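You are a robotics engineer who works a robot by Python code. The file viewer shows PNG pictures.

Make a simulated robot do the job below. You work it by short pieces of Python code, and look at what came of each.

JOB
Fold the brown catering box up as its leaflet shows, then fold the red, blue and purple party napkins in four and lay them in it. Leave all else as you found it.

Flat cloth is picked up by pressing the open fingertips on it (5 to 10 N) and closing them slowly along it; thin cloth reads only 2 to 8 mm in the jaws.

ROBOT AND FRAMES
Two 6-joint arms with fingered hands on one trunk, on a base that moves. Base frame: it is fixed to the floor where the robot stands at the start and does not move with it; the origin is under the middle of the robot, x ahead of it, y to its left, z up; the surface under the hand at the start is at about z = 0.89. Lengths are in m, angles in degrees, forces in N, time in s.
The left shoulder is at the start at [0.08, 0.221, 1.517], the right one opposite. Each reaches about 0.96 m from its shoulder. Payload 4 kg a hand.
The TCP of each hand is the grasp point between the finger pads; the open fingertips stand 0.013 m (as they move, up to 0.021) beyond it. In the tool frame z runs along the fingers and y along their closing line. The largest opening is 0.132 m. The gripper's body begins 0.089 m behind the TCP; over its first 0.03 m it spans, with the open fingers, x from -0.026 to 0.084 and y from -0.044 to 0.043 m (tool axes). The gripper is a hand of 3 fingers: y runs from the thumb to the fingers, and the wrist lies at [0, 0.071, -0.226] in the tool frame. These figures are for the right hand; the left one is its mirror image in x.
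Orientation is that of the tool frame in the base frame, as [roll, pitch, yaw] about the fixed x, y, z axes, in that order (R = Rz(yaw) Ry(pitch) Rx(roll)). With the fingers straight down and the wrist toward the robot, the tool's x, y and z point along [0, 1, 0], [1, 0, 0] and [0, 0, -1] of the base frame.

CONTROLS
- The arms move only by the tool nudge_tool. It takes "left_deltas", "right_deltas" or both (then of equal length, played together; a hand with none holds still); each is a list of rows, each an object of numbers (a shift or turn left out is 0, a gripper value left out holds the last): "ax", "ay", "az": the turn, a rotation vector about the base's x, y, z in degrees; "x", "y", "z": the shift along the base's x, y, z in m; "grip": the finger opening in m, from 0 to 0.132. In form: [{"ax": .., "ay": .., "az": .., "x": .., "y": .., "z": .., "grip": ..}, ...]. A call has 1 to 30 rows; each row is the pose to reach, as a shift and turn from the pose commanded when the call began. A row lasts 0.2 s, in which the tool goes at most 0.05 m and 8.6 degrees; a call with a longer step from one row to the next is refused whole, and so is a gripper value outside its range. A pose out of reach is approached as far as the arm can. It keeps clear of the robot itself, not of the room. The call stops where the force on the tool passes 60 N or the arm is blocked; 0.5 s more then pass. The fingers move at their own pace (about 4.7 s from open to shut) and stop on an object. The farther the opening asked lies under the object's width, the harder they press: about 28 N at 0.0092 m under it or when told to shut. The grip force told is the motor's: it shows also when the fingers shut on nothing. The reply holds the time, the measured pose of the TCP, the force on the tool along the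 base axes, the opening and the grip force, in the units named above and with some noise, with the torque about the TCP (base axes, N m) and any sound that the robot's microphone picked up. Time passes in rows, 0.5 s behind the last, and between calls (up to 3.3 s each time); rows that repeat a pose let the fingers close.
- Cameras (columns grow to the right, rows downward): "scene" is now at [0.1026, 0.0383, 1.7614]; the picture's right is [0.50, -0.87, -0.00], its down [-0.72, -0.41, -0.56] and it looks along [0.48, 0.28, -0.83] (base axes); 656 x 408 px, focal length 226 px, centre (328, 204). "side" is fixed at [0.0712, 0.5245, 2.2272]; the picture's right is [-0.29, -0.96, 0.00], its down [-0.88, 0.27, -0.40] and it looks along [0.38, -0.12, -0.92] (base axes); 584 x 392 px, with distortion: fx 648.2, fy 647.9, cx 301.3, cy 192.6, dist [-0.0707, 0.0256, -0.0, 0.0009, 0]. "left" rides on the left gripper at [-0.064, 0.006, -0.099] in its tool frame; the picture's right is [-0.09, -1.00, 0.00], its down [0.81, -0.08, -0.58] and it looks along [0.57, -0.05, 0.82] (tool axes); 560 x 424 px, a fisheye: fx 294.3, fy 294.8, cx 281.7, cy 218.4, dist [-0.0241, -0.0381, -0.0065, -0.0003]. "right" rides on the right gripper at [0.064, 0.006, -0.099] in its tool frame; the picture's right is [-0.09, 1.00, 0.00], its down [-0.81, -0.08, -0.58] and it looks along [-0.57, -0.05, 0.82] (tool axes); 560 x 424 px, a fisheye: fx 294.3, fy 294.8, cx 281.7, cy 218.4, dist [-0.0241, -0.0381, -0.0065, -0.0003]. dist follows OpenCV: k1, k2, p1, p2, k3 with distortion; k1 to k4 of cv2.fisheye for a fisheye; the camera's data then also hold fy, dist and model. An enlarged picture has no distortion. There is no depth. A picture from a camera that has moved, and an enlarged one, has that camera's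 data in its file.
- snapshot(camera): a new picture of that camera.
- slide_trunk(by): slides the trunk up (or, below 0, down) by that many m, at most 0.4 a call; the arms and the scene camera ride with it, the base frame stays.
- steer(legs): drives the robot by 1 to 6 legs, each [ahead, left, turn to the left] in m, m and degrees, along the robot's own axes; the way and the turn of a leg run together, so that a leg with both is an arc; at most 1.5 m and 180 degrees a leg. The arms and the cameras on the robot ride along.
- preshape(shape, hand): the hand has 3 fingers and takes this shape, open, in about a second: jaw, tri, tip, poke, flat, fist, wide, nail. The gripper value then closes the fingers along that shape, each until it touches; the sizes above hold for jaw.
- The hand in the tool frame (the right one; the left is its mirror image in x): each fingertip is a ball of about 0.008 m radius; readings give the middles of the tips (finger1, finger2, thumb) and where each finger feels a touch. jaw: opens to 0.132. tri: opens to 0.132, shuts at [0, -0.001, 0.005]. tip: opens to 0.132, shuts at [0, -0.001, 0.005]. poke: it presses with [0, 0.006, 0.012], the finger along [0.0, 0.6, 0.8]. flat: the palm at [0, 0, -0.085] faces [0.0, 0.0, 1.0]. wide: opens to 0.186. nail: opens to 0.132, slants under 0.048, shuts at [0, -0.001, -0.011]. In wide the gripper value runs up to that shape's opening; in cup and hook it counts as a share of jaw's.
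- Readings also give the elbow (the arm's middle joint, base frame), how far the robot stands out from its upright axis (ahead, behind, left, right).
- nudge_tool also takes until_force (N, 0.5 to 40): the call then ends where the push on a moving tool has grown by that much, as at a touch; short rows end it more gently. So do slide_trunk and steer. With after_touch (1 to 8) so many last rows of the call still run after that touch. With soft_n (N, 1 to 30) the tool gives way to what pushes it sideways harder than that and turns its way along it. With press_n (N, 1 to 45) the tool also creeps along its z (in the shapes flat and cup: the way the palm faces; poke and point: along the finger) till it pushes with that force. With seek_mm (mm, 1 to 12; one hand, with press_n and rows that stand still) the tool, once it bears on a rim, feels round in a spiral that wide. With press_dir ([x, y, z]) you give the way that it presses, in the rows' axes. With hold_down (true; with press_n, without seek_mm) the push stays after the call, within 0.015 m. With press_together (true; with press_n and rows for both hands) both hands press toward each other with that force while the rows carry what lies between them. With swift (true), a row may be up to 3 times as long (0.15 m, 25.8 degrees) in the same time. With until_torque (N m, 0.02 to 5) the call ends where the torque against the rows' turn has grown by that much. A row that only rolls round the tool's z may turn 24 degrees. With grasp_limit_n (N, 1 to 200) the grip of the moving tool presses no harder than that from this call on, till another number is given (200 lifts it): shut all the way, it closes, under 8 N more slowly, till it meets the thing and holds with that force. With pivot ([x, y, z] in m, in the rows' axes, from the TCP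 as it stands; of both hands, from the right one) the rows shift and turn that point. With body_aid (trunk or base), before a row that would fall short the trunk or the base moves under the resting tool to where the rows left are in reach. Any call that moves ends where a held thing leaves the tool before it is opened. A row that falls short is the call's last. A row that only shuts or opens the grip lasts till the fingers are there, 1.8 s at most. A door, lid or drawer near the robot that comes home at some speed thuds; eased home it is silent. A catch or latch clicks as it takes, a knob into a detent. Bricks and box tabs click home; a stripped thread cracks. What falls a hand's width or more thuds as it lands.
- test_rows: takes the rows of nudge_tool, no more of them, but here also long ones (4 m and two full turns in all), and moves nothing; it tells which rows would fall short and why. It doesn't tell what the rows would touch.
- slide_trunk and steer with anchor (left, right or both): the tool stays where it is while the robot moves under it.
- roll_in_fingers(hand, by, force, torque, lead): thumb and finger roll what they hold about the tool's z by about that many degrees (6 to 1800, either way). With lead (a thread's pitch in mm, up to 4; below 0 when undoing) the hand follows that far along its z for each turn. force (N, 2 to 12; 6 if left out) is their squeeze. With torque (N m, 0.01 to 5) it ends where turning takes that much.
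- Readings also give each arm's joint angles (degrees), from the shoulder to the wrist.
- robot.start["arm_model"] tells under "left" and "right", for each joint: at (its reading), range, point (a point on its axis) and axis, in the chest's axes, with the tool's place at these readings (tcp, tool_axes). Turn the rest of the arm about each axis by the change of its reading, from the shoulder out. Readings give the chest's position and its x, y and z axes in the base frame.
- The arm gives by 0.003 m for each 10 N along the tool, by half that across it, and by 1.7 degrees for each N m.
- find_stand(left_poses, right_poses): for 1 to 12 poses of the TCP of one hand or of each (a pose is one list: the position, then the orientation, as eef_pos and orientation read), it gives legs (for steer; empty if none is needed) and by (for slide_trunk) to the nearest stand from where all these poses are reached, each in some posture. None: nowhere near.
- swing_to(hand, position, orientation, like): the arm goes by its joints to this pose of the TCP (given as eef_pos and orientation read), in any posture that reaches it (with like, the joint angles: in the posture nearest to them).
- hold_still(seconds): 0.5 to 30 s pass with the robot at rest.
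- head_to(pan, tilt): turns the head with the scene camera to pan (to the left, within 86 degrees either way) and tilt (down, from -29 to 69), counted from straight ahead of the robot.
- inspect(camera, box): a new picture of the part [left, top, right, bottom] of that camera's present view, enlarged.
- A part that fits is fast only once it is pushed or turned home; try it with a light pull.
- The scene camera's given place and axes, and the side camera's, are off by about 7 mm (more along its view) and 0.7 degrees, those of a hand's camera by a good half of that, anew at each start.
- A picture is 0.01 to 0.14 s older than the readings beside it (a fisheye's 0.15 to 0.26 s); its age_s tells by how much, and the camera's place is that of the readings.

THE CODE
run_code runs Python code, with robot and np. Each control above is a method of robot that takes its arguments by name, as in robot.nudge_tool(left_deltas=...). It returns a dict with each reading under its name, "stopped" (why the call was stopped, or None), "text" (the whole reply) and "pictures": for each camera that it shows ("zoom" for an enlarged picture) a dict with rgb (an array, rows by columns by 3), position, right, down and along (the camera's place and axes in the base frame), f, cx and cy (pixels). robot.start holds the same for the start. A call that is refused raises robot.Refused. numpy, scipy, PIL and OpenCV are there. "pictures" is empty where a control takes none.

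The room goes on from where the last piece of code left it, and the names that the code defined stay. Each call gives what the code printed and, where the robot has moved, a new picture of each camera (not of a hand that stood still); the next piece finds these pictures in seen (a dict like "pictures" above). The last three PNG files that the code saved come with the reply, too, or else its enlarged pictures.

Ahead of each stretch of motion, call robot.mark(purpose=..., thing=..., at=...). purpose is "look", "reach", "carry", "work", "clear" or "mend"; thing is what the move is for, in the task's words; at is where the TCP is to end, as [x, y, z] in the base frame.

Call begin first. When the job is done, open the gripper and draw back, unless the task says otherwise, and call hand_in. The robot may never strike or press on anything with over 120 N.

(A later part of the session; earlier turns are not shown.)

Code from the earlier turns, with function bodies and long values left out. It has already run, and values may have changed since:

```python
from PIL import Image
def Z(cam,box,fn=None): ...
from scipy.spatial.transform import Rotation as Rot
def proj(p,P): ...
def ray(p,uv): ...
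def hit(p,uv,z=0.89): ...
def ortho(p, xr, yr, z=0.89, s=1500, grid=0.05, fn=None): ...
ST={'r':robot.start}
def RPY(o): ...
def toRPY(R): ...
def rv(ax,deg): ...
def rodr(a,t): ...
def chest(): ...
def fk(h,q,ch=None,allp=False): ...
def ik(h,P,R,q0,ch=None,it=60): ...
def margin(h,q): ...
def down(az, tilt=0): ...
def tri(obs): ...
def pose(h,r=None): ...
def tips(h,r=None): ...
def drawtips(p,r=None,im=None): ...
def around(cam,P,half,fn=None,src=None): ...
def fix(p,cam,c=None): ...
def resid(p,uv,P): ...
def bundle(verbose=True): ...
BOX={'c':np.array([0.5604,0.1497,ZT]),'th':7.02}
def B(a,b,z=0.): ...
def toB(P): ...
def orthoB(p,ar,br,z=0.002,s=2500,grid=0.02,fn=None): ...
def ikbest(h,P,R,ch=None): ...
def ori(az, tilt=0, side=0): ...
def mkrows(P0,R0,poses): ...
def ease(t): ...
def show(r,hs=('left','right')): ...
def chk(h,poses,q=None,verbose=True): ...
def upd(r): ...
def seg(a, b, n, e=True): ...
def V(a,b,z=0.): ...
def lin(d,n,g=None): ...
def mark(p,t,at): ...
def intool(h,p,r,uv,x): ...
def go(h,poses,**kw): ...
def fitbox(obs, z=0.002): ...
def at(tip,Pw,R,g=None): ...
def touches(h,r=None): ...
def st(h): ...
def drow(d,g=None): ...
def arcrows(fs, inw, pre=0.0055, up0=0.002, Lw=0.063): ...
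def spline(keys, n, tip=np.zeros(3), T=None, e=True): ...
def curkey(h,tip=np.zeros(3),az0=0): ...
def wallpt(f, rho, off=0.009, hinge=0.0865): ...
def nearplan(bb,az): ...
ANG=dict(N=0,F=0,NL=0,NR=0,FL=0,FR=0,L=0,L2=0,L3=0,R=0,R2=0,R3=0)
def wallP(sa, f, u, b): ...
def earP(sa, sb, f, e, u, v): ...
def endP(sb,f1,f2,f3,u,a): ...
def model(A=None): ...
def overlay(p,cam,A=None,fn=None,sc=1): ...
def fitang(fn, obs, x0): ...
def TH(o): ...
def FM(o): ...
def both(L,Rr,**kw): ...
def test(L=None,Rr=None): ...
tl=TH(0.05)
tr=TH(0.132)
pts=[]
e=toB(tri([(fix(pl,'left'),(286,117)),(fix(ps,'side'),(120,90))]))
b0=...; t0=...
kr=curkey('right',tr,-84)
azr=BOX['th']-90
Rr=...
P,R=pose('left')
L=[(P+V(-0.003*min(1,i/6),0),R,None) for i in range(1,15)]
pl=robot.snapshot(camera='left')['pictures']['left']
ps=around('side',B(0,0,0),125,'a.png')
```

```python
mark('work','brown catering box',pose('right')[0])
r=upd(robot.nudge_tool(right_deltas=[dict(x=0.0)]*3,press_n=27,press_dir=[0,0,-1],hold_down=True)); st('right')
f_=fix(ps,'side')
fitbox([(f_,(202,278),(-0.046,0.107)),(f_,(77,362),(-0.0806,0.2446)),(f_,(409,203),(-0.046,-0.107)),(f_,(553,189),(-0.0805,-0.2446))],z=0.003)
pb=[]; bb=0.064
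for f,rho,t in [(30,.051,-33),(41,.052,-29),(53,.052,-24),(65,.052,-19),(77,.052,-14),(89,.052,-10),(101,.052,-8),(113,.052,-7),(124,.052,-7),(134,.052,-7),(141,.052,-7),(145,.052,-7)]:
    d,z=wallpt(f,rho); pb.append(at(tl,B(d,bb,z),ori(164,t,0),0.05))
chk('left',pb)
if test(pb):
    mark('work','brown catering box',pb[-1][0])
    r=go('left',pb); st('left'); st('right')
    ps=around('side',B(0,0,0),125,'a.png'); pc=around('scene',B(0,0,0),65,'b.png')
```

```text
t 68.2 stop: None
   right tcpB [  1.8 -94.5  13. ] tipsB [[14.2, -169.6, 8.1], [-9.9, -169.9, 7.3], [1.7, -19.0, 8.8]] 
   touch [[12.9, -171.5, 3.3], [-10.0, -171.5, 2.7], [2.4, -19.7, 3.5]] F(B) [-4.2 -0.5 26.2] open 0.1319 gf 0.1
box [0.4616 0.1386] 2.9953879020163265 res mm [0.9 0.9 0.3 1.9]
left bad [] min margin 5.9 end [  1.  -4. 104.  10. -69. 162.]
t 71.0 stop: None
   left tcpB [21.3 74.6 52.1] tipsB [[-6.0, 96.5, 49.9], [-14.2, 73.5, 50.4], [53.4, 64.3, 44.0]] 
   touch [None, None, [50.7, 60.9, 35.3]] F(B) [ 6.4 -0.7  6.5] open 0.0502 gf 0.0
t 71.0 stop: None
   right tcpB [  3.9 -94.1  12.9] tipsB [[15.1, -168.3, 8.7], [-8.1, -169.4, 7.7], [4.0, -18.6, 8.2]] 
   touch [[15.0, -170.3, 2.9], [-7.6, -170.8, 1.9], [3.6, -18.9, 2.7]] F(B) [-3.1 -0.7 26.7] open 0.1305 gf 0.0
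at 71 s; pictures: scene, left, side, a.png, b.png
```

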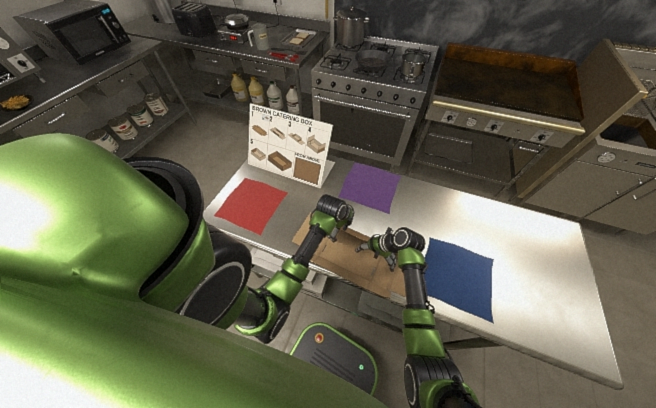

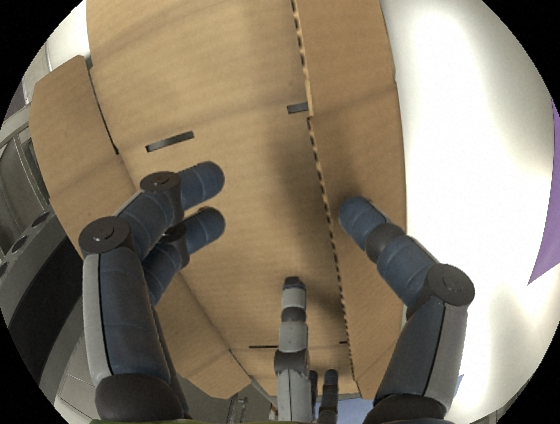

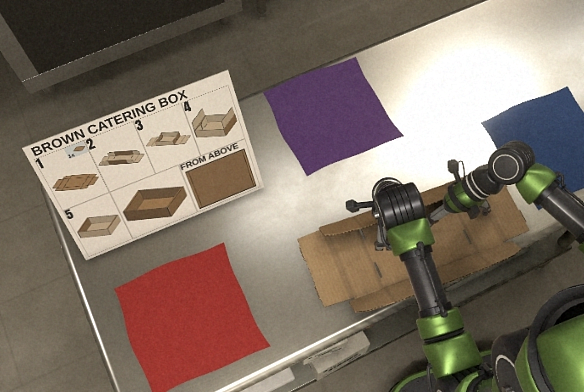

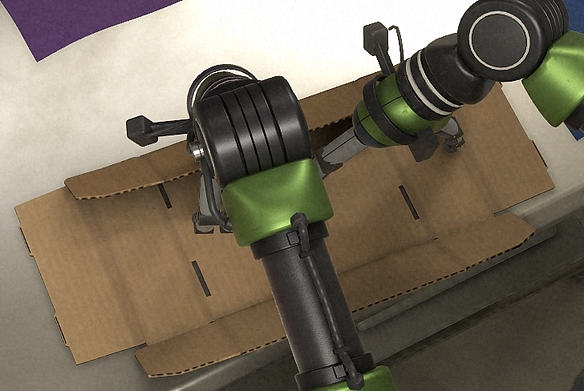

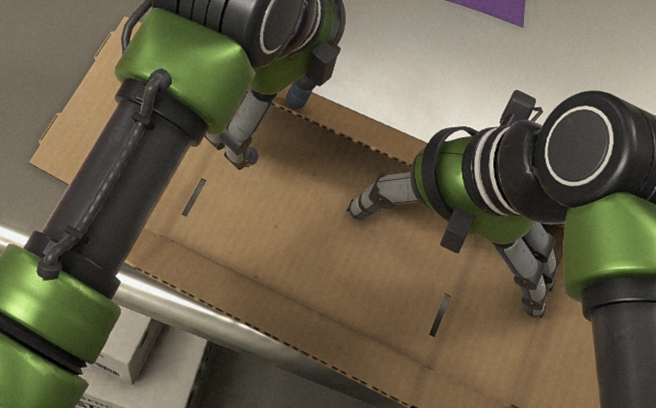

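```python
f_=fix(ps,'side')
fitbox([(f_,(202,278),(-0.046,0.107)),(f_,(76,363),(-0.0806,0.2446)),(f_,(409,202),(-0.046,-0.107)),(f_,(554,188),(-0.0805,-0.2446)),(f_,(14,206),(0.081,0.2446))],z=0.002)
fitang(lambda x:[earP(1,1,x[0],x[1],.045,.082),earP(1,1,x[0],x[1],.006,.082),wallP(1,x[0],.063,.111)],[(ps,'side',(74,197)),(ps,'side',(64,181)),(seen['left'],'left',(310,117))],[135,0])
pb=[]
for f,rho,t in [(134,.052,-7),(120,.052,-7),(105,.052,-7),(91,.053,-7),(80,.055,-7),(75,.058,-7)]:
    d,z=wallpt(f,rho); pb.append(at(tl,B(d,bb,z),ori(164,t,0),0.05))
mark('clear','brown catering box',pb[-1][0])
r=go('left',pb); st('left')
ps=around('side',B(0,0,0),125,'a.png'); pc=around('scene',B(0,0,0),65,'b.png')
```

```text
box [0.4612 0.1389] 3.1942899542101735 res mm [1.1 0.5 0.6 1.4 0.5]
fit [135.4  -3.4] res [1.2 0.3 2.7]
t 73.7 stop: None
   left tcpB [76.6 75.2 57.5] tipsB [[49.4, 97.5, 56.3], [40.9, 74.6, 56.8], [108.6, 63.3, 47.4]] 
   touch [] F(B) [ 0.1 -1.1  1.6] open 0.0502 gf 0.1
at 74 s; pictures: scene, left, side, a.png, b.png
```

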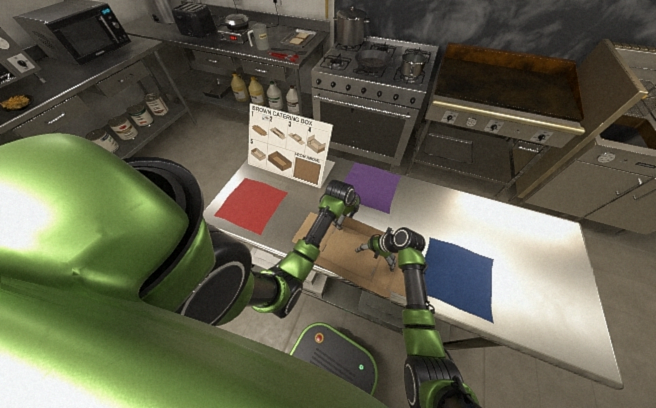

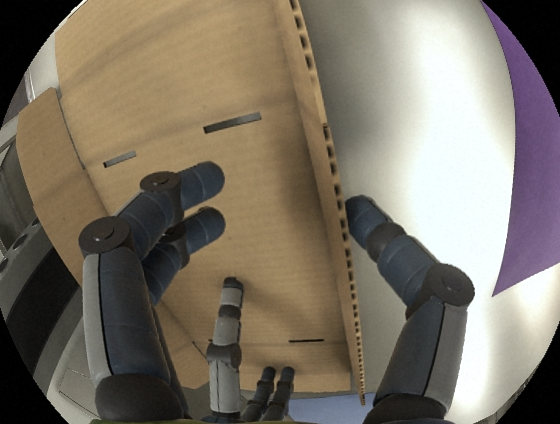

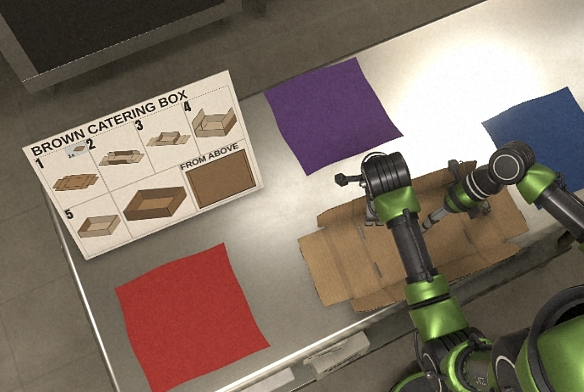

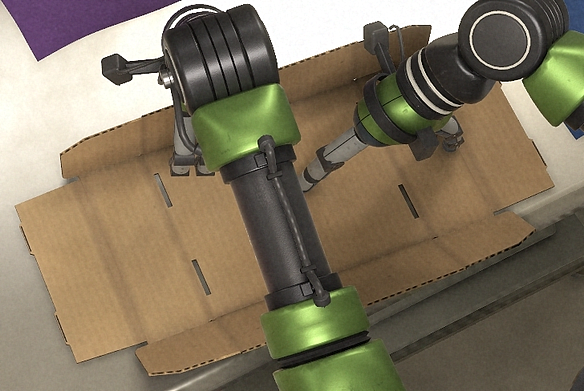

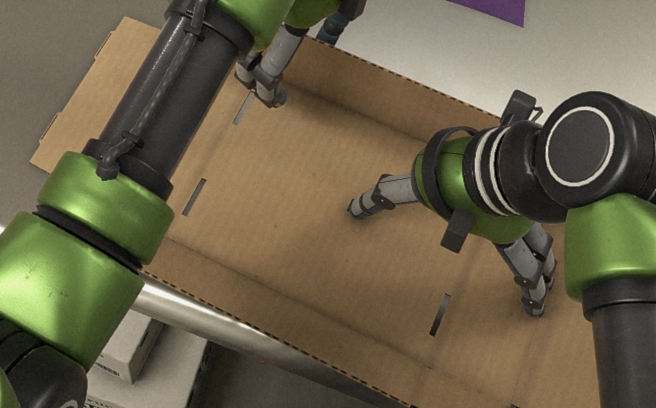

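```python
x=fitang(lambda x:[earP(1,1,x[0],x[1],.045,.082),earP(1,-1,x[0],x[2],.045,.082),wallP(1,x[0],.063,.111),wallP(1,x[0],.063,-.111)],[(ps,'side',(61,152)),(ps,'side',(431,25)),(seen['left'],'left',(325,126)),(ps,'side',(352,43))],[80,0,0])
ANG['F']=x[0]
Image.fromarray(np.vstack([overlay(ps,'side',sc=2)[:760,:1120],overlay(seen['left'],'left',sc=2)])).save('a.png')
```

```text
fit [75.8 -2.1 -1.7] res [1.3 0.9 2.9 6. ]
at 74 s; pictures: a.png
```

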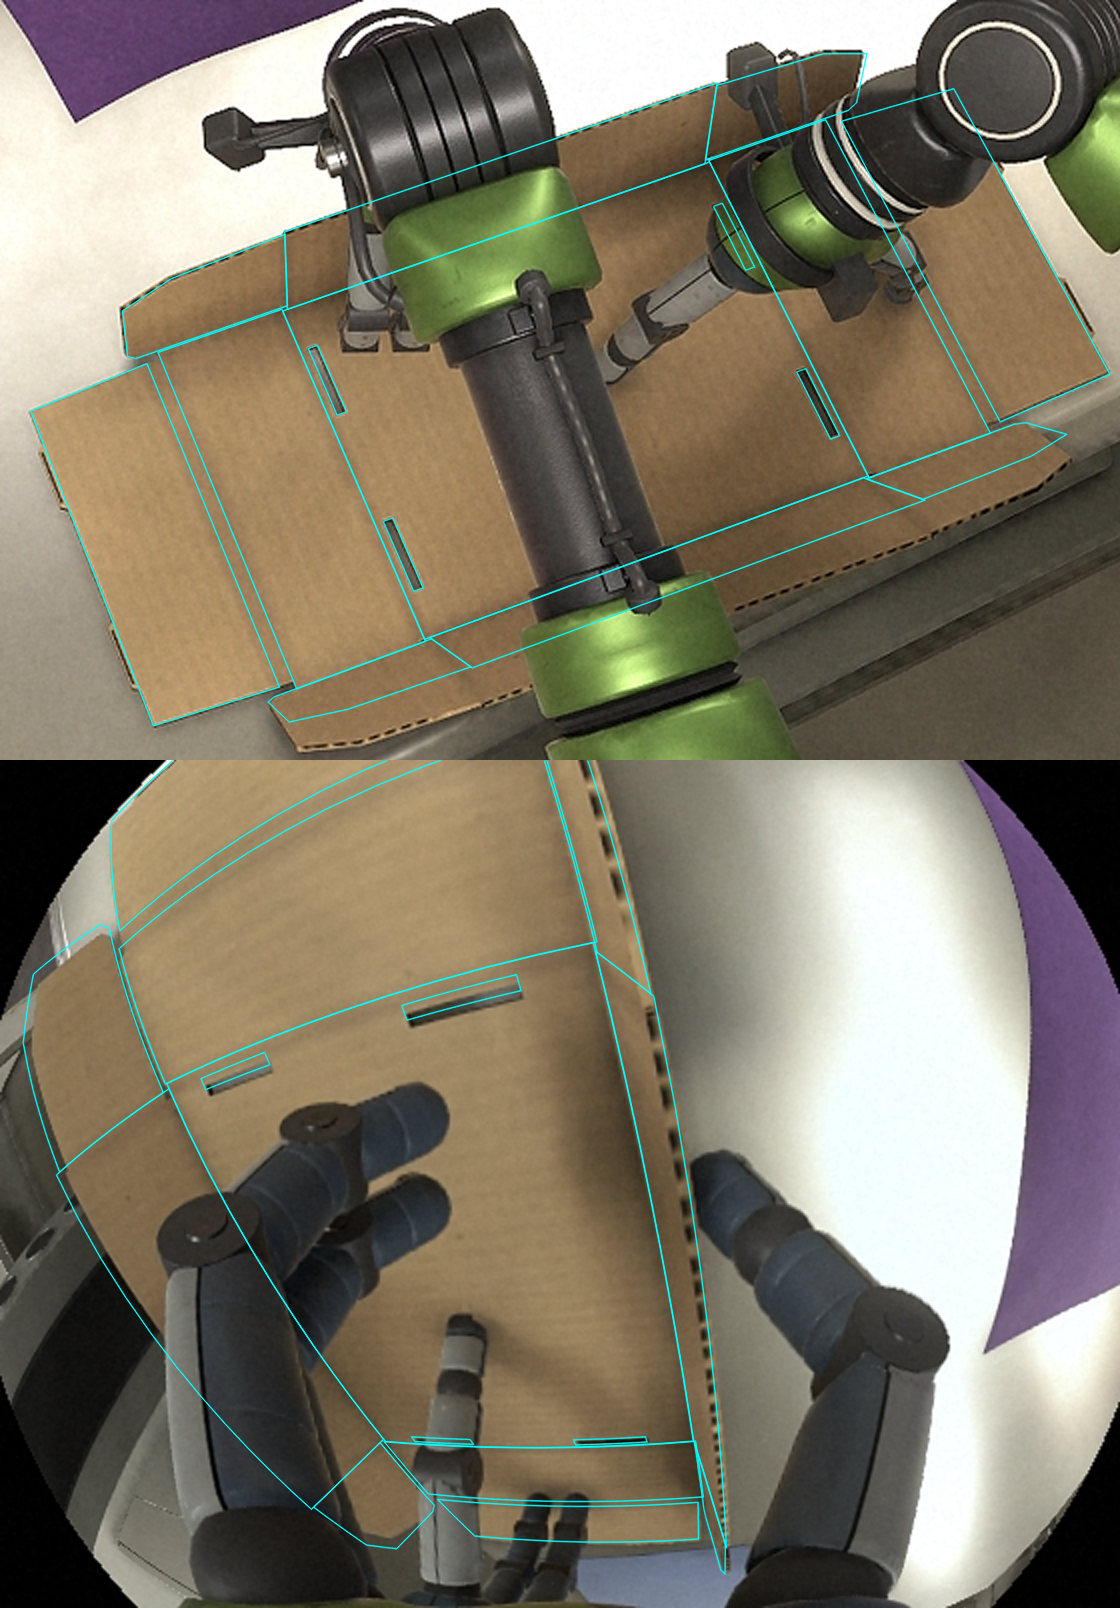

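```python
F1J=np.array([-0.012,0.033,0.005]); bb=0.075
k0=curkey('left',F1J,164); print(toB(k0[0]))
keys=[k0,(B(0.048,0.096,0.080),164,-6,0,0.05),(B(0.01,0.093,0.088),164,-2,0,0.05),(B(-0.115,bb,0.066),165,8,2,0.05),(B(-0.144,bb,0.048),165,12,2,0.05),(B(-0.143,bb,0.031),165,13,2,0.05)]
pa=spline(keys,15,F1J); pb=[]
for f,rho,t in [(48,.055,11),(62,.053,8),(77,.052,6),(92,.052,5),(107,.052,5),(121,.052,5),(133,.052,5),(143,.052,5),(149,.052,5),(152,.052,5)]:
    d,z=wallpt(f,rho); pb.append(at(F1J,B(-d,bb,z),ori(164,t,2),0.05))
chk('left',pa+pb)
if test(pa+pb):
    mark('reach','brown catering box',pa[-1][0]); r=go('left',pa); st('left')
    mark('work','brown catering box',pb[-1][0]); r=go('left',pb); st('left'); st('right')
    ps=around('side',B(0,0,0),125,'a.png'); pc=around('scene',B(0,0,0),65,'b.png')
```

```text
[0.0491 0.0976 0.057 ]
left bad [] min margin 9.1 end [  1. -15. 112.  16. -55. 160.]
t 78.1 stop: None
   left tcpB [-117.2   53.3   43.6] tipsB [[-142.1, 74.0, 30.2], [-150.6, 51.2, 31.5], [-84.6, 42.8, 47.7]] 
   touch [] F(B) [ 0.5 -1.7  3.7] open 0.0505 gf 0.1
t 80.8 stop: None
   left tcpB [-21.2  53.5  46.2] tipsB [[-54.4, 76.0, 38.6], [-56.1, 51.8, 39.3], [11.6, 43.2, 44.7]] 
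   touch [[-52.5, 80.6, 29.3], None, None] F(B) [-11.6  -2.4  15.8] open 0.0534 gf 0.1
t 80.8 stop: None
   right tcpB [  4.6 -94.2  13.4] tipsB [[16.2, -167.1, 8.0], [-7.9, -168.2, 8.4], [5.3, -19.5, 9.1]] 
   touch [[14.3, -170.9, 2.5], [-9.1, -171.3, 3.4], [5.2, -19.3, 3.2]] F(B) [ 2.8  2.1 24.9] open 0.1311 gf 0.0
at 81 s; pictures: scene, left, side, a.png, b.png
```

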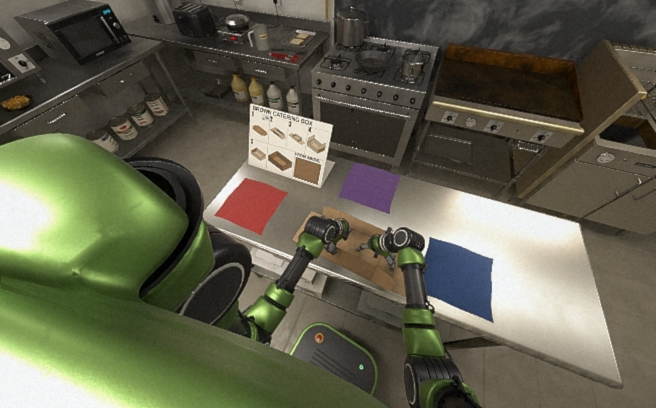

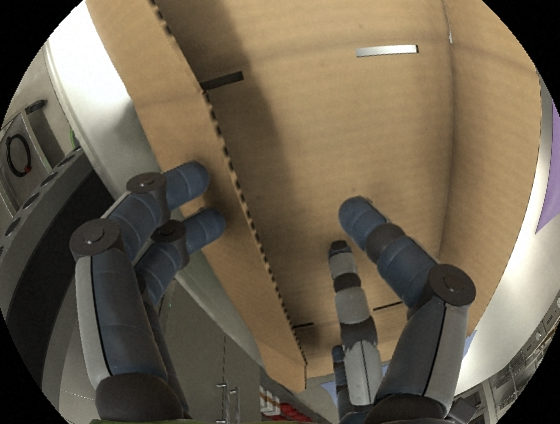

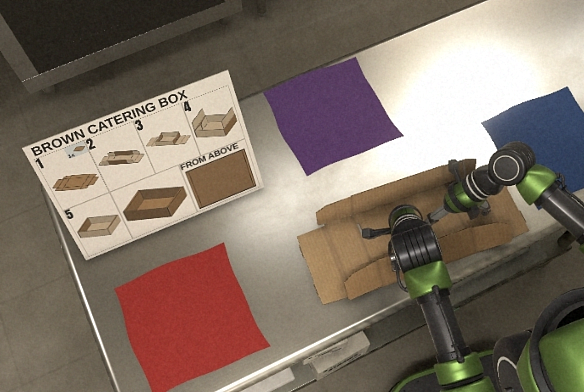

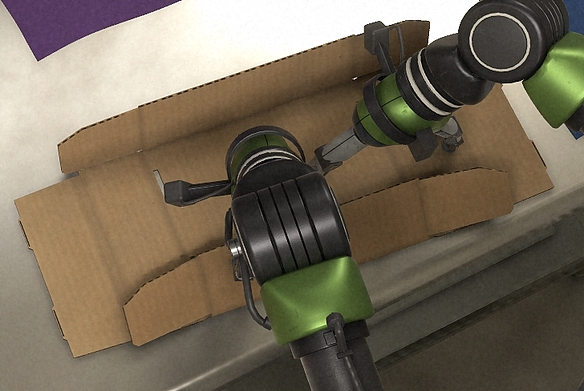

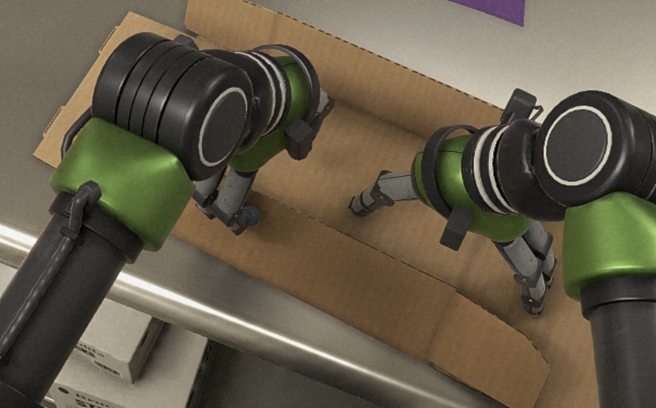

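```python
f_=fix(ps,'side')
fitbox([(f_,(73,357),(-0.0806,0.2446)),(f_,(553,187),(-0.0805,-0.2446)),(f_,(14,200),(0.081,0.2446))],z=0.002)
fitang(lambda x:[earP(-1,1,x[0],x[1],.045,.082),earP(-1,-1,x[0],x[2],.045,.082),wallP(-1,x[0],.063,-.111)],[(ps,'side',(123,308)),(ps,'side',(502,172)),(ps,'side',(420,179))],[135,0,0])
pb=[]
for f,rho,t in [(140,.052,5),(126,.052,5),(110,.052,5),(95,.052,5),(82,.053,5),(74,.055,5)]:
    d,z=wallpt(f,rho); pb.append(at(F1J,B(-d,bb,z),ori(164,t,2),0.05))
mark('clear','brown catering box',pb[-1][0]); r=go('left',pb); st('left')
ps=around('side',B(0,0,0),125,'a.png'); pc=around('scene',B(0,0,0),65,'b.png')
```

```text
box [0.4634 0.1396] 2.5716796629299683 res mm [0.4 0.3 0.6]
fit [135.8  -8.4  -2.8] res [0.7 2.5 0.3]
t 82.6 stop: None
   left tcpB [-79.5  53.5  54.9] tipsB [[-106.7, 75.9, 45.2], [-114.2, 52.3, 46.8], [-46.8, 42.6, 54.6]] 
   touch [] F(B) [-0.1 -1.4  3.1] open 0.0505 gf 0.0
at 83 s; pictures: scene, left, side, a.png, b.png
```

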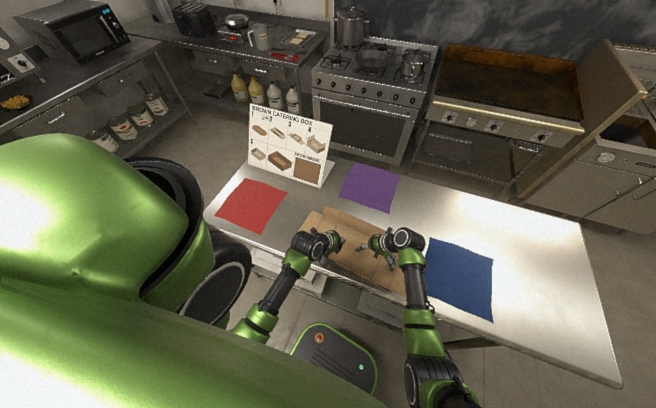

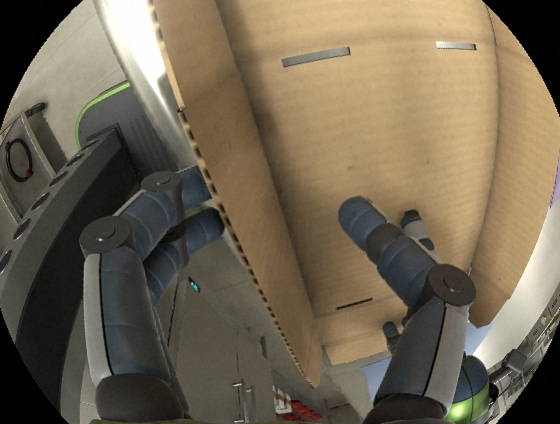

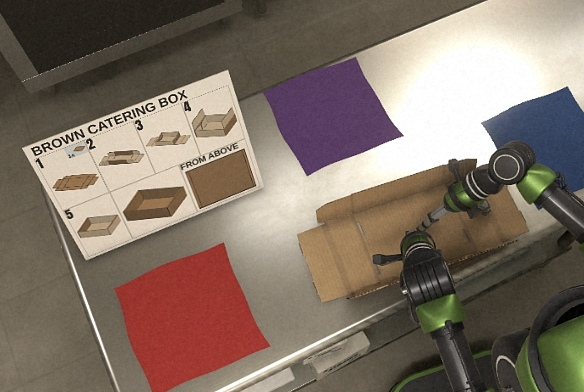

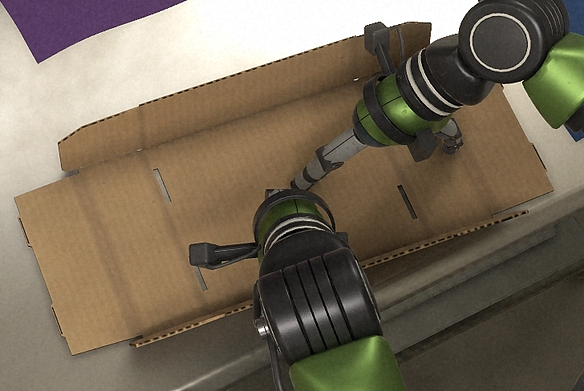

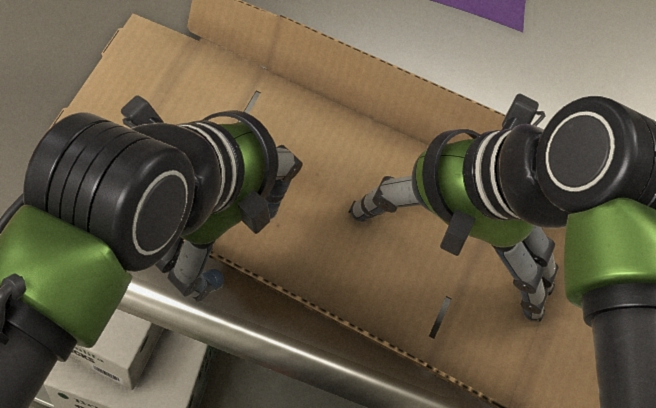

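```python
f_=fix(ps,'side')
fitbox([(f_,(72,355),(-0.0806,0.2446)),(f_,(553,189),(-0.0805,-0.2446)),(f_,(13,197),(0.081,0.2446)),(f_,(162,185),(0.046,0.107)),(f_,(408,202),(-0.046,-0.107))],z=0.002)
x=fitang(lambda x:[earP(-1,1,x[0],x[1],.045,.082),earP(-1,-1,x[0],x[2],.045,.082),wallP(-1,x[0],.063,.111)],[(ps,'side',(136,345)),(ps,'side',(528,212)),(seen['left'],'left',(181,111))],[75,0,0])
ANG['N']=x[0]
print([tuple(map(float,intool('left',seen['left'],ST['r'],uv,-x_)[1:])) for uv,x_ in zip([(205,180),(160,180),(104,235),(357,214),(382,241),(448,284)],[0.012,0.021,0.022,0,0,0.010])])
```

```text
box [0.4657 0.1386] 2.044191191337879 res mm [0.2 0.4 0.8 0.2 1.1]
fit [75.2 -1.7 -3.1] res [0.2 0.6 4.1]
[(31.4, -0.1), (42.8, -18.3), (47.7, -50.2), (-32.8, 2.4), (-39.5, -15.5), (-51.0, -48.2)]
at 83 s; pictures: none, as the robot has not moved
```

```python
OS=[0.0,0.0165,0.05,0.132]
FCH=np.array([[[8,5],[25,-13.5],[40,-43],[32,-90]],[[16.2,5],[31.7,-14.5],[42.7,-44],[32,-90]],[[33,5],[44,-16],[49,-48],[32,-90]],[[74,5],[68.5,-20],[55,-51],[32,-90]]])/1000
TCH=np.array([[[-9,4],[-22,-12],[-39,-42],[-32,-90]],[[-17,4],[-28,-13],[-43.3,-44],[-32,-90]],[[-33.8,4],[-40.5,-14.5],[-52,-47],[-32,-90]],[[-75,4],[-70,-13],[-56,-49],[-32,-90]]])/1000
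RAD=[0.008,0.009,0.011,0.012]
def handpts(h,o):
    sg=1 if h=='right' else -1; pts=[]; rad=[]; lab=[]
    for nm,CH,x in (('f1',FCH,0.012*sg),('f2',FCH,-0.012*sg),('th',TCH,0)):
        ch=np.array([[np.interp(o,OS,CH[:,j,k]) for k in (0,1)] for j in range(4)])
        for j in range(3):
            for t in np.linspace(0,1,6)[:-1]:
                v=ch[j]*(1-t)+ch[j+1]*t; pts.append([x,v[0],v[1]]); rad.append(RAD[j]*(1-t)+RAD[j+1]*t); lab.append('%s%.1f'%(nm,j+t))
    for p_,r_,l in (([0,-0.015,-0.115],0.03,'palm'),([0,0.015,-0.115],0.03,'palm'),([0.07*sg,0.006,-0.108],0.018,'cam')):
        pts.append(p_); rad.append(r_); lab.append(l)
    return np.array(pts),np.array(rad),lab
def polydist(X,poly):
    poly=np.array(poly); n=np.cross(poly[1]-poly[0],poly[-1]-poly[0]); 
    if np.linalg.norm(n)<1e-9: n=np.cross(poly[2]-poly[0],poly[-1]-poly[0])
    n/=np.linalg.norm(n); d=(X-poly[0])@n; ins=np.ones(len(X),bool); best=np.full(len(X),9.)
    for i in range(len(poly)):
        a,b=poly[i],poly[(i+1)%len(poly)]; e=b-a; ins&=(np.cross(e,X-a)@n)>=0
        t=np.clip((X-a)@e/(e@e),0,1); best=np.minimum(best,np.linalg.norm(X-a-t[:,None]*e,axis=1))
    return np.where(ins,np.abs(d),best)-0.001
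PN=['base','N','NL','NR','F','FL','FR','Lo','Li','s','s','Ro','Ri','s','s']
def clear(h,P,R,o,A=None,only=None):
    pts,rad,lab=handpts(h,o); X=toB(pts@R.T+P); out={}
    for nm,poly in zip(PN,model(A)):
        if nm=='s' or (only and nm not in only): continue
        d=polydist(X,poly)-rad; i=d.argmin(); out[nm]=(round(d[i]*1000,1),lab[i])
    d=X[:,2]-rad; i=d.argmin(); out['table']=(round(d[i]*1000,1),lab[i])
    return out
def near(c,lim=8): return {k:(float(v[0]),v[1]) for k,v in c.items() if v[0]<lim}
def earball(sa,sb,f,e,u,v,off):
    fr,er=np.radians(f),np.radians(e); n=np.array([-sa*np.sin(fr),0,np.cos(fr)]); eb=np.array([0,sb,0.])
    nout=np.sin(er)*eb-np.cos(er)*n
    return earP(sa,sb,f,e,u,v),nout
def earpose(h,tip,sa,sb,e,R,o,u=0.042,v=0.050,gap=0.0):
    w='N' if sa<0 else 'F'; nm=w+('L' if sb>0 else 'R'); A=dict(ANG); A[nm]=e
    p,nout=earball(sa,sb,ANG[w],e,u,v,0)
    for off in np.arange(0.05,0.0,-0.0005):
        P=B(*(p+nout*off))-R@tip
        if clear(h,P,R,o,A,[nm])[nm][0]<=gap*1000: break
    return P,R,A
fm=FM(0.05); LA=[]
for e,az,t,gap in [(0,163,5,0.003),(14,162,5,0),(32,160,5,0),(50,158,4,0),(68,156,3,0),(86,154,2,0),(104,152,0,0),(120,150,-2,0),(134,150,-3,0),(145,150,-4,0),(148,150,-4,0)]:
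    P,R,A=earpose('left',fm,-1,1,e,ori(az,t,0),0.05,gap=gap); LA.append((P,R,0.05)); print(e,(1000*toB(P+R@fm)).round(0),near(clear('left',P,R,0.05,A)))
P,R=pose('left'); pre=[(P+(LA[0][0]-P)*t,ori(164-t,5,2-2*t),0.05) for t in (0.12,0.35,0.62,0.86)]
for P,R,g in pre: print(near(clear('left',P,R,0.05)))
chk('left',pre+LA); print(test(pre+LA))
```

```text
0 [-112.  161.   38.] {'NL': (2.7, 'f10.0')}
14 [-95. 162.  42.] {'NL': (-0.1, 'f10.0')}
32 [-81. 159.  46.] {'NL': (-0.2, 'f20.0')}
50 [-69. 154.  49.] {'NL': (-0.4, 'f20.0')}
68 [-59. 145.  52.] {'NL': (-0.1, 'f20.0')}
86 [-50. 133.  54.] {'NL': (-0.2, 'f20.0')}
104 [-45. 119.  55.] {'NL': (0.0, 'f20.0')}
120 [-45. 104.  55.] {'NL': (-0.4, 'f20.0')}
134 [-49.  91.  54.] {'NL': (-0.1, 'f20.0')}
145 [-54.  81.  53.] {'NL': (-0.4, 'f20.0')}
148 [-56.  79.  53.] {'NL': (-0.3, 'f20.6')}
{'N': (1.6, 'f10.0')}
{'N': (1.9, 'f10.0'), 'NL': (2.1, 'f10.0')}
{'NL': (2.2, 'f10.0')}
{'NL': (2.5, 'f10.0')}
left bad [] min margin 15.4 end [  1. -10. 112.  19. -71. 148.]
left hand would fall short: row 4, 5, 6 (row 4: the arm would meet the robot's body; short by 0.019 m and 0.0 degrees; another posture of the arm reaches the last pose; with body_aid the robot looks for a place from which the rows are in reach)
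left fingertips at the last pose, as now bent (base frame): [[0.413, 0.226, 0.943], [0.401, 0.205, 0.943], [0.465, 0.182, 0.939]]
False
at 83 s; pictures: scene, side
```

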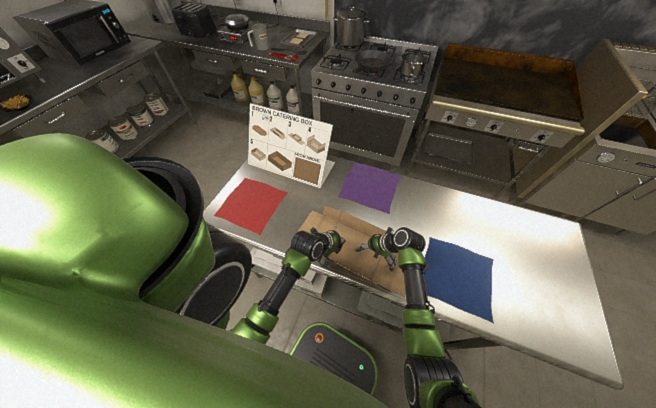

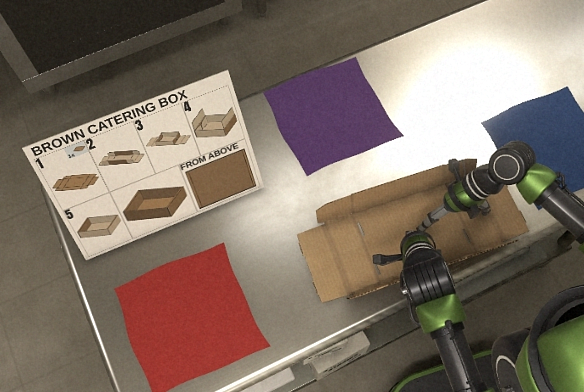

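```python
LA=[]
for e,az,t,gap in [(0,166,-10,0.003),(14,165,-9,0),(32,163,-8,0),(50,161,-6,0),(68,158,-5,0),(86,155,-4,0),(104,152,-4,0),(120,150,-4,0),(134,150,-4,0),(145,150,-4,0),(149,150,-4,0)]:
    P,R,A=earpose('left',fm,-1,1,e,ori(az,t,0),0.05,gap=gap); LA.append((P,R,0.05))
k0=curkey('left',fm,164)
pre=spline([k0,(LA[0][0]+LA[0][1]@fm,166,-10,0,0.05)],6,fm)[:-1]
for P,R,g in pre: print(near(clear('left',P,R,0.05)))
chk('left',pre+LA)
if test(pre+LA):
    mark('work','brown catering box',LA[-1][0]); r=go('left',pre+LA); st('left')
    ps=around('side',B(0,0,0),125,'a.png')
```

```text
{'N': (5.3, 'f10.0')}
{}
{}
{}
{'NL': (4.3, 'th0.0')}
left bad [] min margin 15.1 end [  1. -10. 112.  19. -71. 148.]
Traceback (most recent call last):
  File "code50", line 10, in <module>
    mark('work','brown catering box',LA[-1][0]); r=go('left',pre+LA); st('left')
                                                   ~~^^^^^^^^^^^^^^^
  File "code19", line 4, in go
    r=upd(robot.nudge_tool(**{h+'_deltas':mkrows(P,R,poses)},**kw)); return r
          ~~~~~~~~~~~~~~~~^^^^^^^^^^^^^^^^^^^^^^^^^^^^^^^^^^^^^^^^
Refused: row 7 steps farther than a row can; nothing moved
at 83 s; pictures: scene, side
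```

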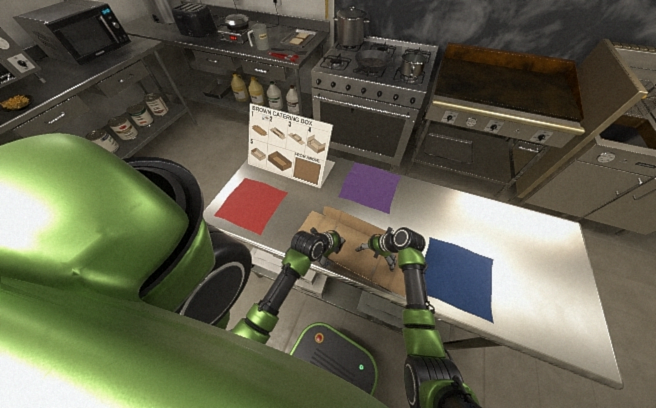

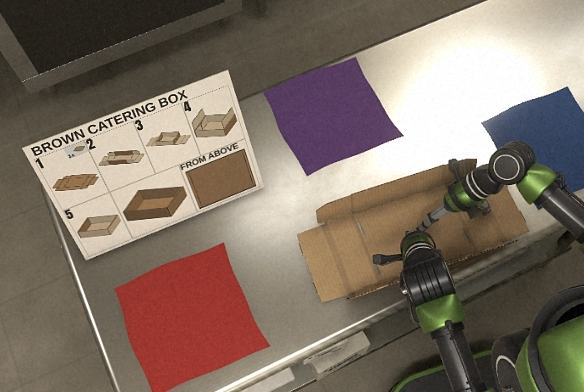

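```python
def earpose(h,tip,sa,sb,e,R,o,u=0.042,v=0.050,gap=0.0):
    w='N' if sa<0 else 'F'; nm=w+('L' if sb>0 else 'R'); A=dict(ANG); A[nm]=e
    p,nout=earball(sa,sb,ANG[w],e,u,v,0)
    for off in np.arange(0.004,0.05,0.0005):
        P=B(*(p+nout*off))-R@tip
        if clear(h,P,R,o,A,[nm])[nm][0]>=gap*1000 and off>=0.009: break
    return P,R,A
def stepok(h,poses):
    P,R=pose(h); mx=[0,0]
    for P1,R1,g in poses:
        mx=[max(mx[0],np.linalg.norm(P1-P)),max(mx[1],np.degrees(Rot.from_matrix(R1@R.T).magnitude()))]; P,R=P1,R1
    print(h,'max step',np.round(mx,3),len(poses)); return mx[0]<0.0495 and mx[1]<8.5
LA=[]
for e,az,t,gap in [(0,166,-10,0.003),(14,165,-9,0),(32,163,-8,0),(50,161,-6,0),(68,158,-5,0),(86,155,-4,0),(104,152,-4,0),(120,150,-4,0),(134,150,-4,0),(145,150,-4,0),(149,150,-4,0)]:
    P,R,A=earpose('left',fm,-1,1,e,ori(az,t,0),0.05,gap=gap); LA.append((P,R,0.05)); print(e,(1000*toB(P+R@fm)).round(0),near(clear('left',P,R,0.05,A)))
pre=spline([k0,(LA[0][0]+LA[0][1]@fm,166,-10,0,0.05)],6,fm)[:-1]
for P,R,g in pre: print(near(clear('left',P,R,0.05)))
chk('left',pre+LA)
if stepok('left',pre+LA) and test(pre+LA):
    mark('work','brown catering box',LA[-1][0]); r=go('left',pre+LA); st('left')
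    ps=around('side',B(0,0,0),125,'a.png')
```

```text
0 [-112.  161.   38.] {'NL': (3.3, 'f10.4')}
14 [-94. 162.  42.] {'NL': (-0.0, 'f10.0')}
32 [-81. 160.  46.] {'NL': (0.2, 'f20.0')}
50 [-69. 155.  49.] {'NL': (0.1, 'f20.0')}
68 [-59. 146.  52.] {'NL': (0.1, 'f20.0')}
86 [-50. 134.  54.] {'NL': (0.2, 'f20.0')}
104 [-45. 119.  55.] {'NL': (0.0, 'f20.0')}
120 [-45. 104.  55.] {'NL': (0.1, 'f20.0')}
134 [-48.  91.  54.] {'NL': (0.4, 'f20.0')}
145 [-54.  82.  53.] {'NL': (0.1, 'f20.0')}
149 [-56.  78.  53.] {'NL': (0.3, 'f20.6')}
{'N': (1.5, 'f10.0')}
{'N': (1.8, 'f10.0'), 'NL': (4.2, 'f10.0')}
{'NL': (2.3, 'f10.0')}
{'NL': (2.7, 'f10.0')}
{'NL': (3.1, 'f10.0')}
left bad [] min margin 14.9 end [  1. -10. 112.  19. -71. 148.]
left max step [0.021 3.428] 16
t 87.4 stop: None
   left tcpB [-28.3  60.9  55.6] tipsB [[-50.8, 89.5, 52.0], [-63.1, 68.0, 52.6], [0.7, 43.5, 49.5]] 
   touch [None, [-67.6, 64.4, 49.9], None] F(B) [ 1.  -0.7  2.4] open 0.0508 gf 0.1
at 87 s; pictures: scene, left, side, a.png
```

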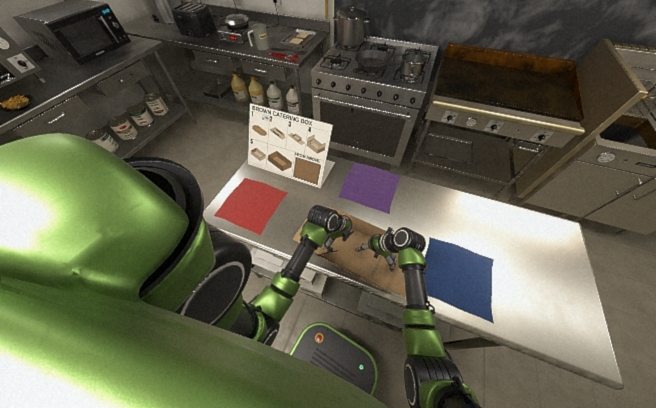

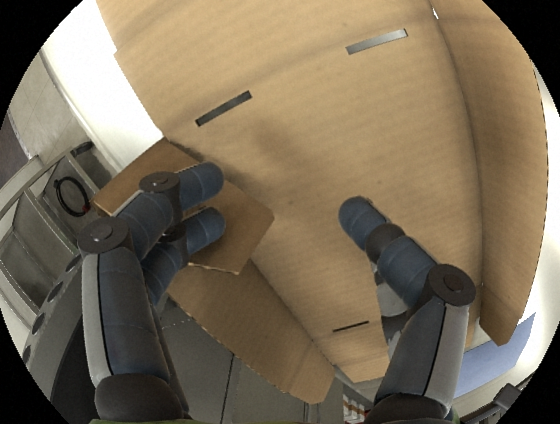

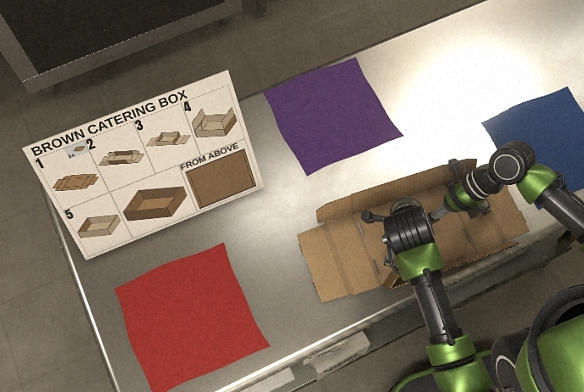

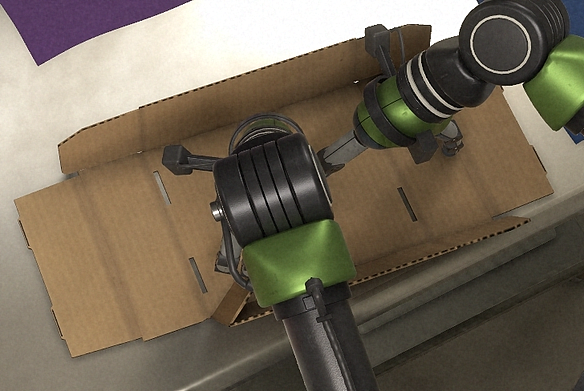

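```python
pl=seen['left']
x=fitang(lambda x:[earP(-1,1,x[0],x[1],.045,.082),earP(-1,1,x[0],x[1],.005,.081),earP(-1,-1,x[0],0,.045,.082),wallP(-1,x[0],.063,.111)],[(pl,'left',(238,273)),(pl,'left',(275,216)),(ps,'side',(531,221)),(ps,'side',(229,326))],[70,140])
tl=TH(0.05)
back=[LA[8],LA[6],LA[5]]
P,R,A=earpose('left',fm,-1,1,72,ori(158,-6,0),0.05,u=0.048); back.append((P,R,0.05))
kb=(P+R@tl,158,-6,0,0.05); print(toB(kb[0]))
P0,R0,A=earpose('left',tl,1,1,0,ori(160,-24,0),0.05,gap=0.004); print(toB(P0+R0@tl))
over=spline([kb,(B(0.05,0.15,0.064),158,-14,0,0.05),(B(0.095,0.18,0.072),159,-20,0,0.05),(B(0.116,0.176,0.06),160,-24,0,0.05),(P0+R0@tl,160,-24,0,0.05)],10,tl)
A=dict(ANG); A['NL']=80
for P,R,g in over: print((1000*toB(P+R@tl)).round(0),near(clear('left',P,R,0.05,A)))
chk('left',back+over)
if stepok('left',back+over) and test(back+over):
    mark('reach','brown catering box',over[-1][0]); r=go('left',back+over); st('left')
    ps=around('side',B(0,0,0),125,'a.png')
```

```text
fit [ 65.1 143.4] res [3.3 3.5 3.1 0.5]
[0.0026 0.1165 0.0521]
[0.1094 0.161  0.0385]
[ 10. 122.  54.] {}
[ 22. 130.  57.] {}
[ 37. 141.  61.] {}
[ 54. 153.  65.] {}
[ 72. 168.  69.] {}
[ 90. 179.  72.] {}
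[109. 178.  67.] {}
[116. 175.  57.] {'FL': (7.2, 'th0.0')}
[114. 167.  47.] {'FL': (6.3, 'th0.0')}
[109. 161.  39.] {'FL': (4.0, 'th0.0')}
left bad [] min margin 21.6 end [ 10.  19.  79.   8. -83. 150.]
left max step [0.029 3.605] 14
t 90.8 stop: None
   left tcpB [ 82.7 172.6  55.2] tipsB [[56.6, 196.7, 63.7], [48.2, 173.3, 63.9], [110.4, 162.0, 37.8]] 
   touch [] F(B) [0.  0.1 0.7] open 0.0505 gf 0.1
at 91 s; pictures: scene, left, side, a.png
```

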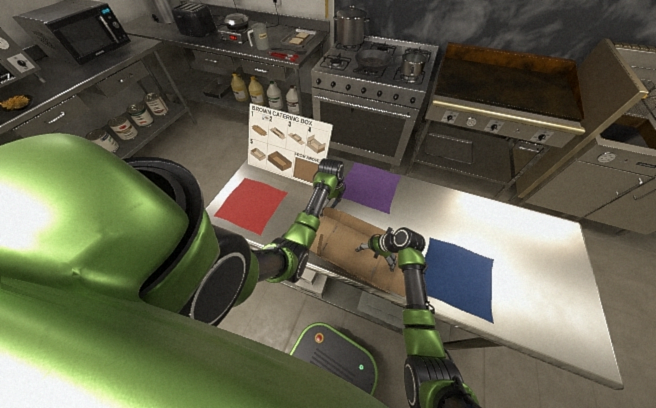

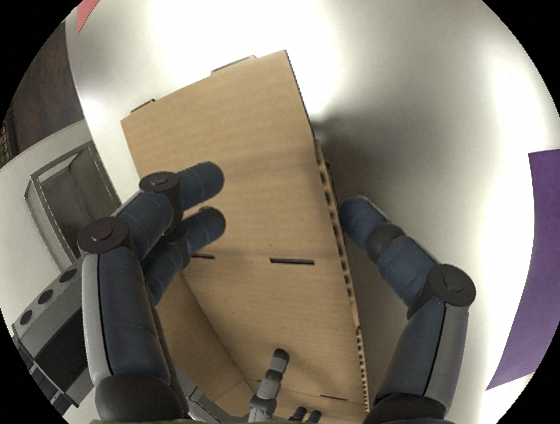

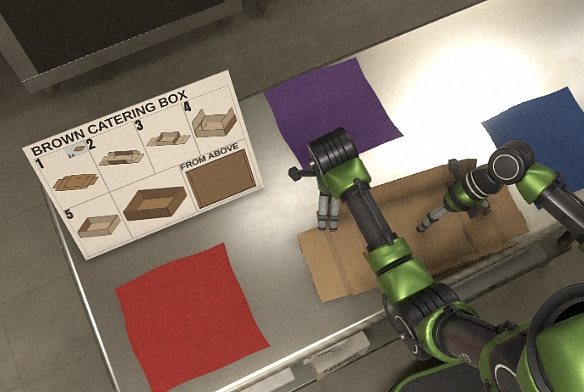

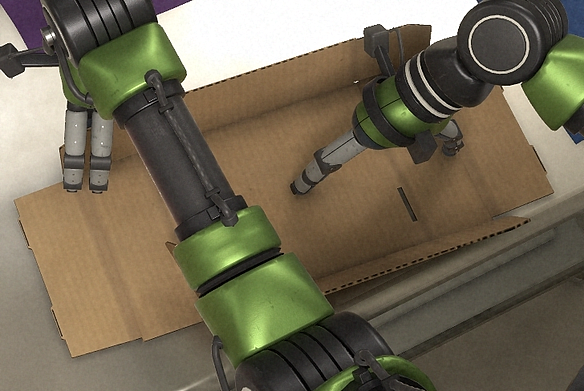

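```python
pc=around('scene',B(-0.03,0.08,0.02),35,'a.png')
pr=Z('right',[0,100,200,330],'b.png')
pl=Z('left',[100,170,330,400],'c.png')
```

```text
at 91 s; pictures: a.png, b.png, c.png
```

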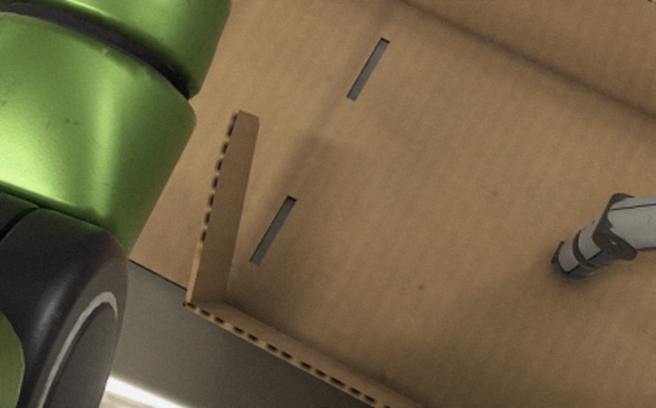

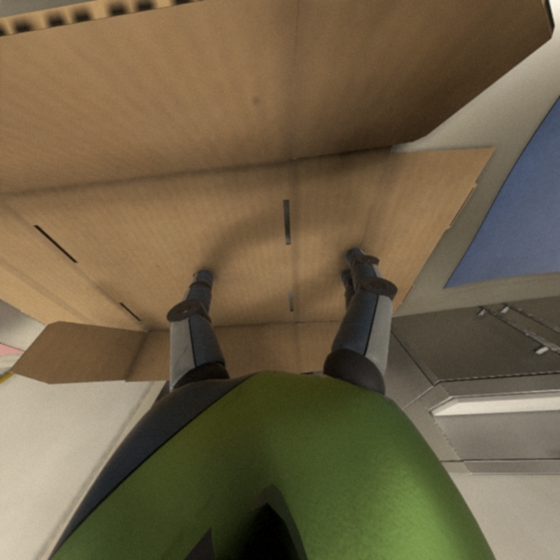

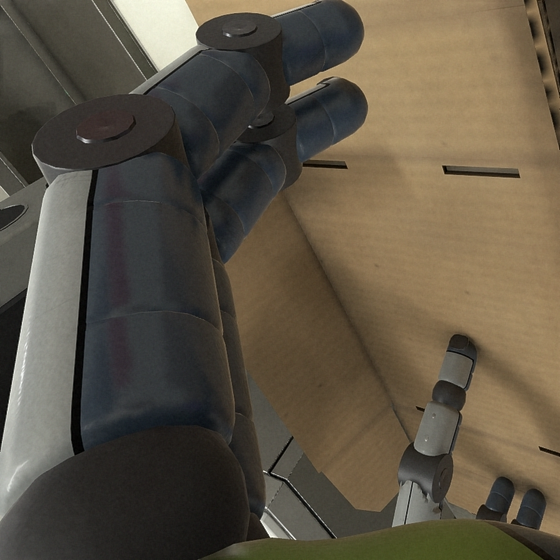

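```python
x=fitang(lambda x:[earP(-1,1,x[0],x[1],.045,.082),earP(-1,1,x[0],x[1],.007,.082),wallP(-1,x[0],.063,.111),earP(-1,-1,x[0],0,.045,.082)],[(pc,'scene',(238,112)),(pc,'scene',(259,118)),(pc,'scene',(186,303)),(ps,'side',(530,220))],[70,80])
ANG['N'],ANG['NL']=x
LB=[]
for e,az,t in [(14,160,-24),(32,160,-24),(50,160,-25),(68,160,-26),(86,160,-26),(104,160,-26),(120,160,-24),(134,160,-20),(146,160,-16),(154,160,-13),(157,160,-12)]:
    P,R,A=earpose('left',tl,1,1,e,ori(az,t,0),0.05,v=0.054); LB.append((P,R,0.05)); print(e,(1000*toB(P+R@tl)).round(0),near(clear('left',P,R,0.05,A)))
chk('left',LB)
```

```text
fit [65.4 77.4] res [0.2 0.6 1.9 2.3]
14 [ 93. 166.  43.] {'FL': (-0.0, 'th0.0')}
32 [ 76. 162.  47.] {'FL': (0.0, 'th0.0')}
50 [ 62. 153.  50.] {'FL': (0.0, 'th0.0')}
68 [ 52. 142.  53.] {'FL': (0.1, 'th1.0')}
86 [ 46. 130.  55.] {'FL': (0.3, 'th1.2')}
104 [ 42. 116.  56.] {'NL': (7.3, 'f20.0'), 'FL': (0.2, 'th1.2')}
120 [ 42. 101.  56.] {'FL': (0.0, 'th1.2')}
134 [47. 87. 54.] {'FL': (0.0, 'th1.0')}
146 [54. 76. 53.] {'FL': (0.1, 'th1.0')}
154 [60. 70. 51.] {'FL': (0.3, 'th1.0')}
157 [62. 68. 51.] {'FL': (0.3, 'th1.0')}
left bad [] min margin 12.7 end [  1.   3. 100.  10. -77. 159.]
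at 91 s; pictures: none, as the robot has not moved
```

```python
back=[LB[8],LB[6],LB[4]]
P,R,A=earpose('left',tl,1,1,74,ori(160,-26,0),0.05,v=0.054,u=0.05); back.append((P,R,0.05)); back.append((P+[0,0,0.02],R,0.05))
if stepok('left',LB+back) and test(LB+back):
    mark('work','brown catering box',back[-1][0]); r=go('left',LB+back); st('left')
    ps=around('side',B(0,0,0),125,'a.png'); pc=around('scene',B(0,0.04,0.02),50,'b.png')
```

```text
left max step [0.029 8.   ] 16
t 94.6 stop: None
   left tcpB [ 25.  146.9 100.1] tipsB [[-1.0, 170.7, 109.7], [-9.3, 147.3, 109.9], [52.2, 136.6, 81.7]] 
   touch [] F(B) [-0.5 -0.4  0.3] open 0.0499 gf 0.0
at 95 s; pictures: scene, left, side, a.png, b.png
```

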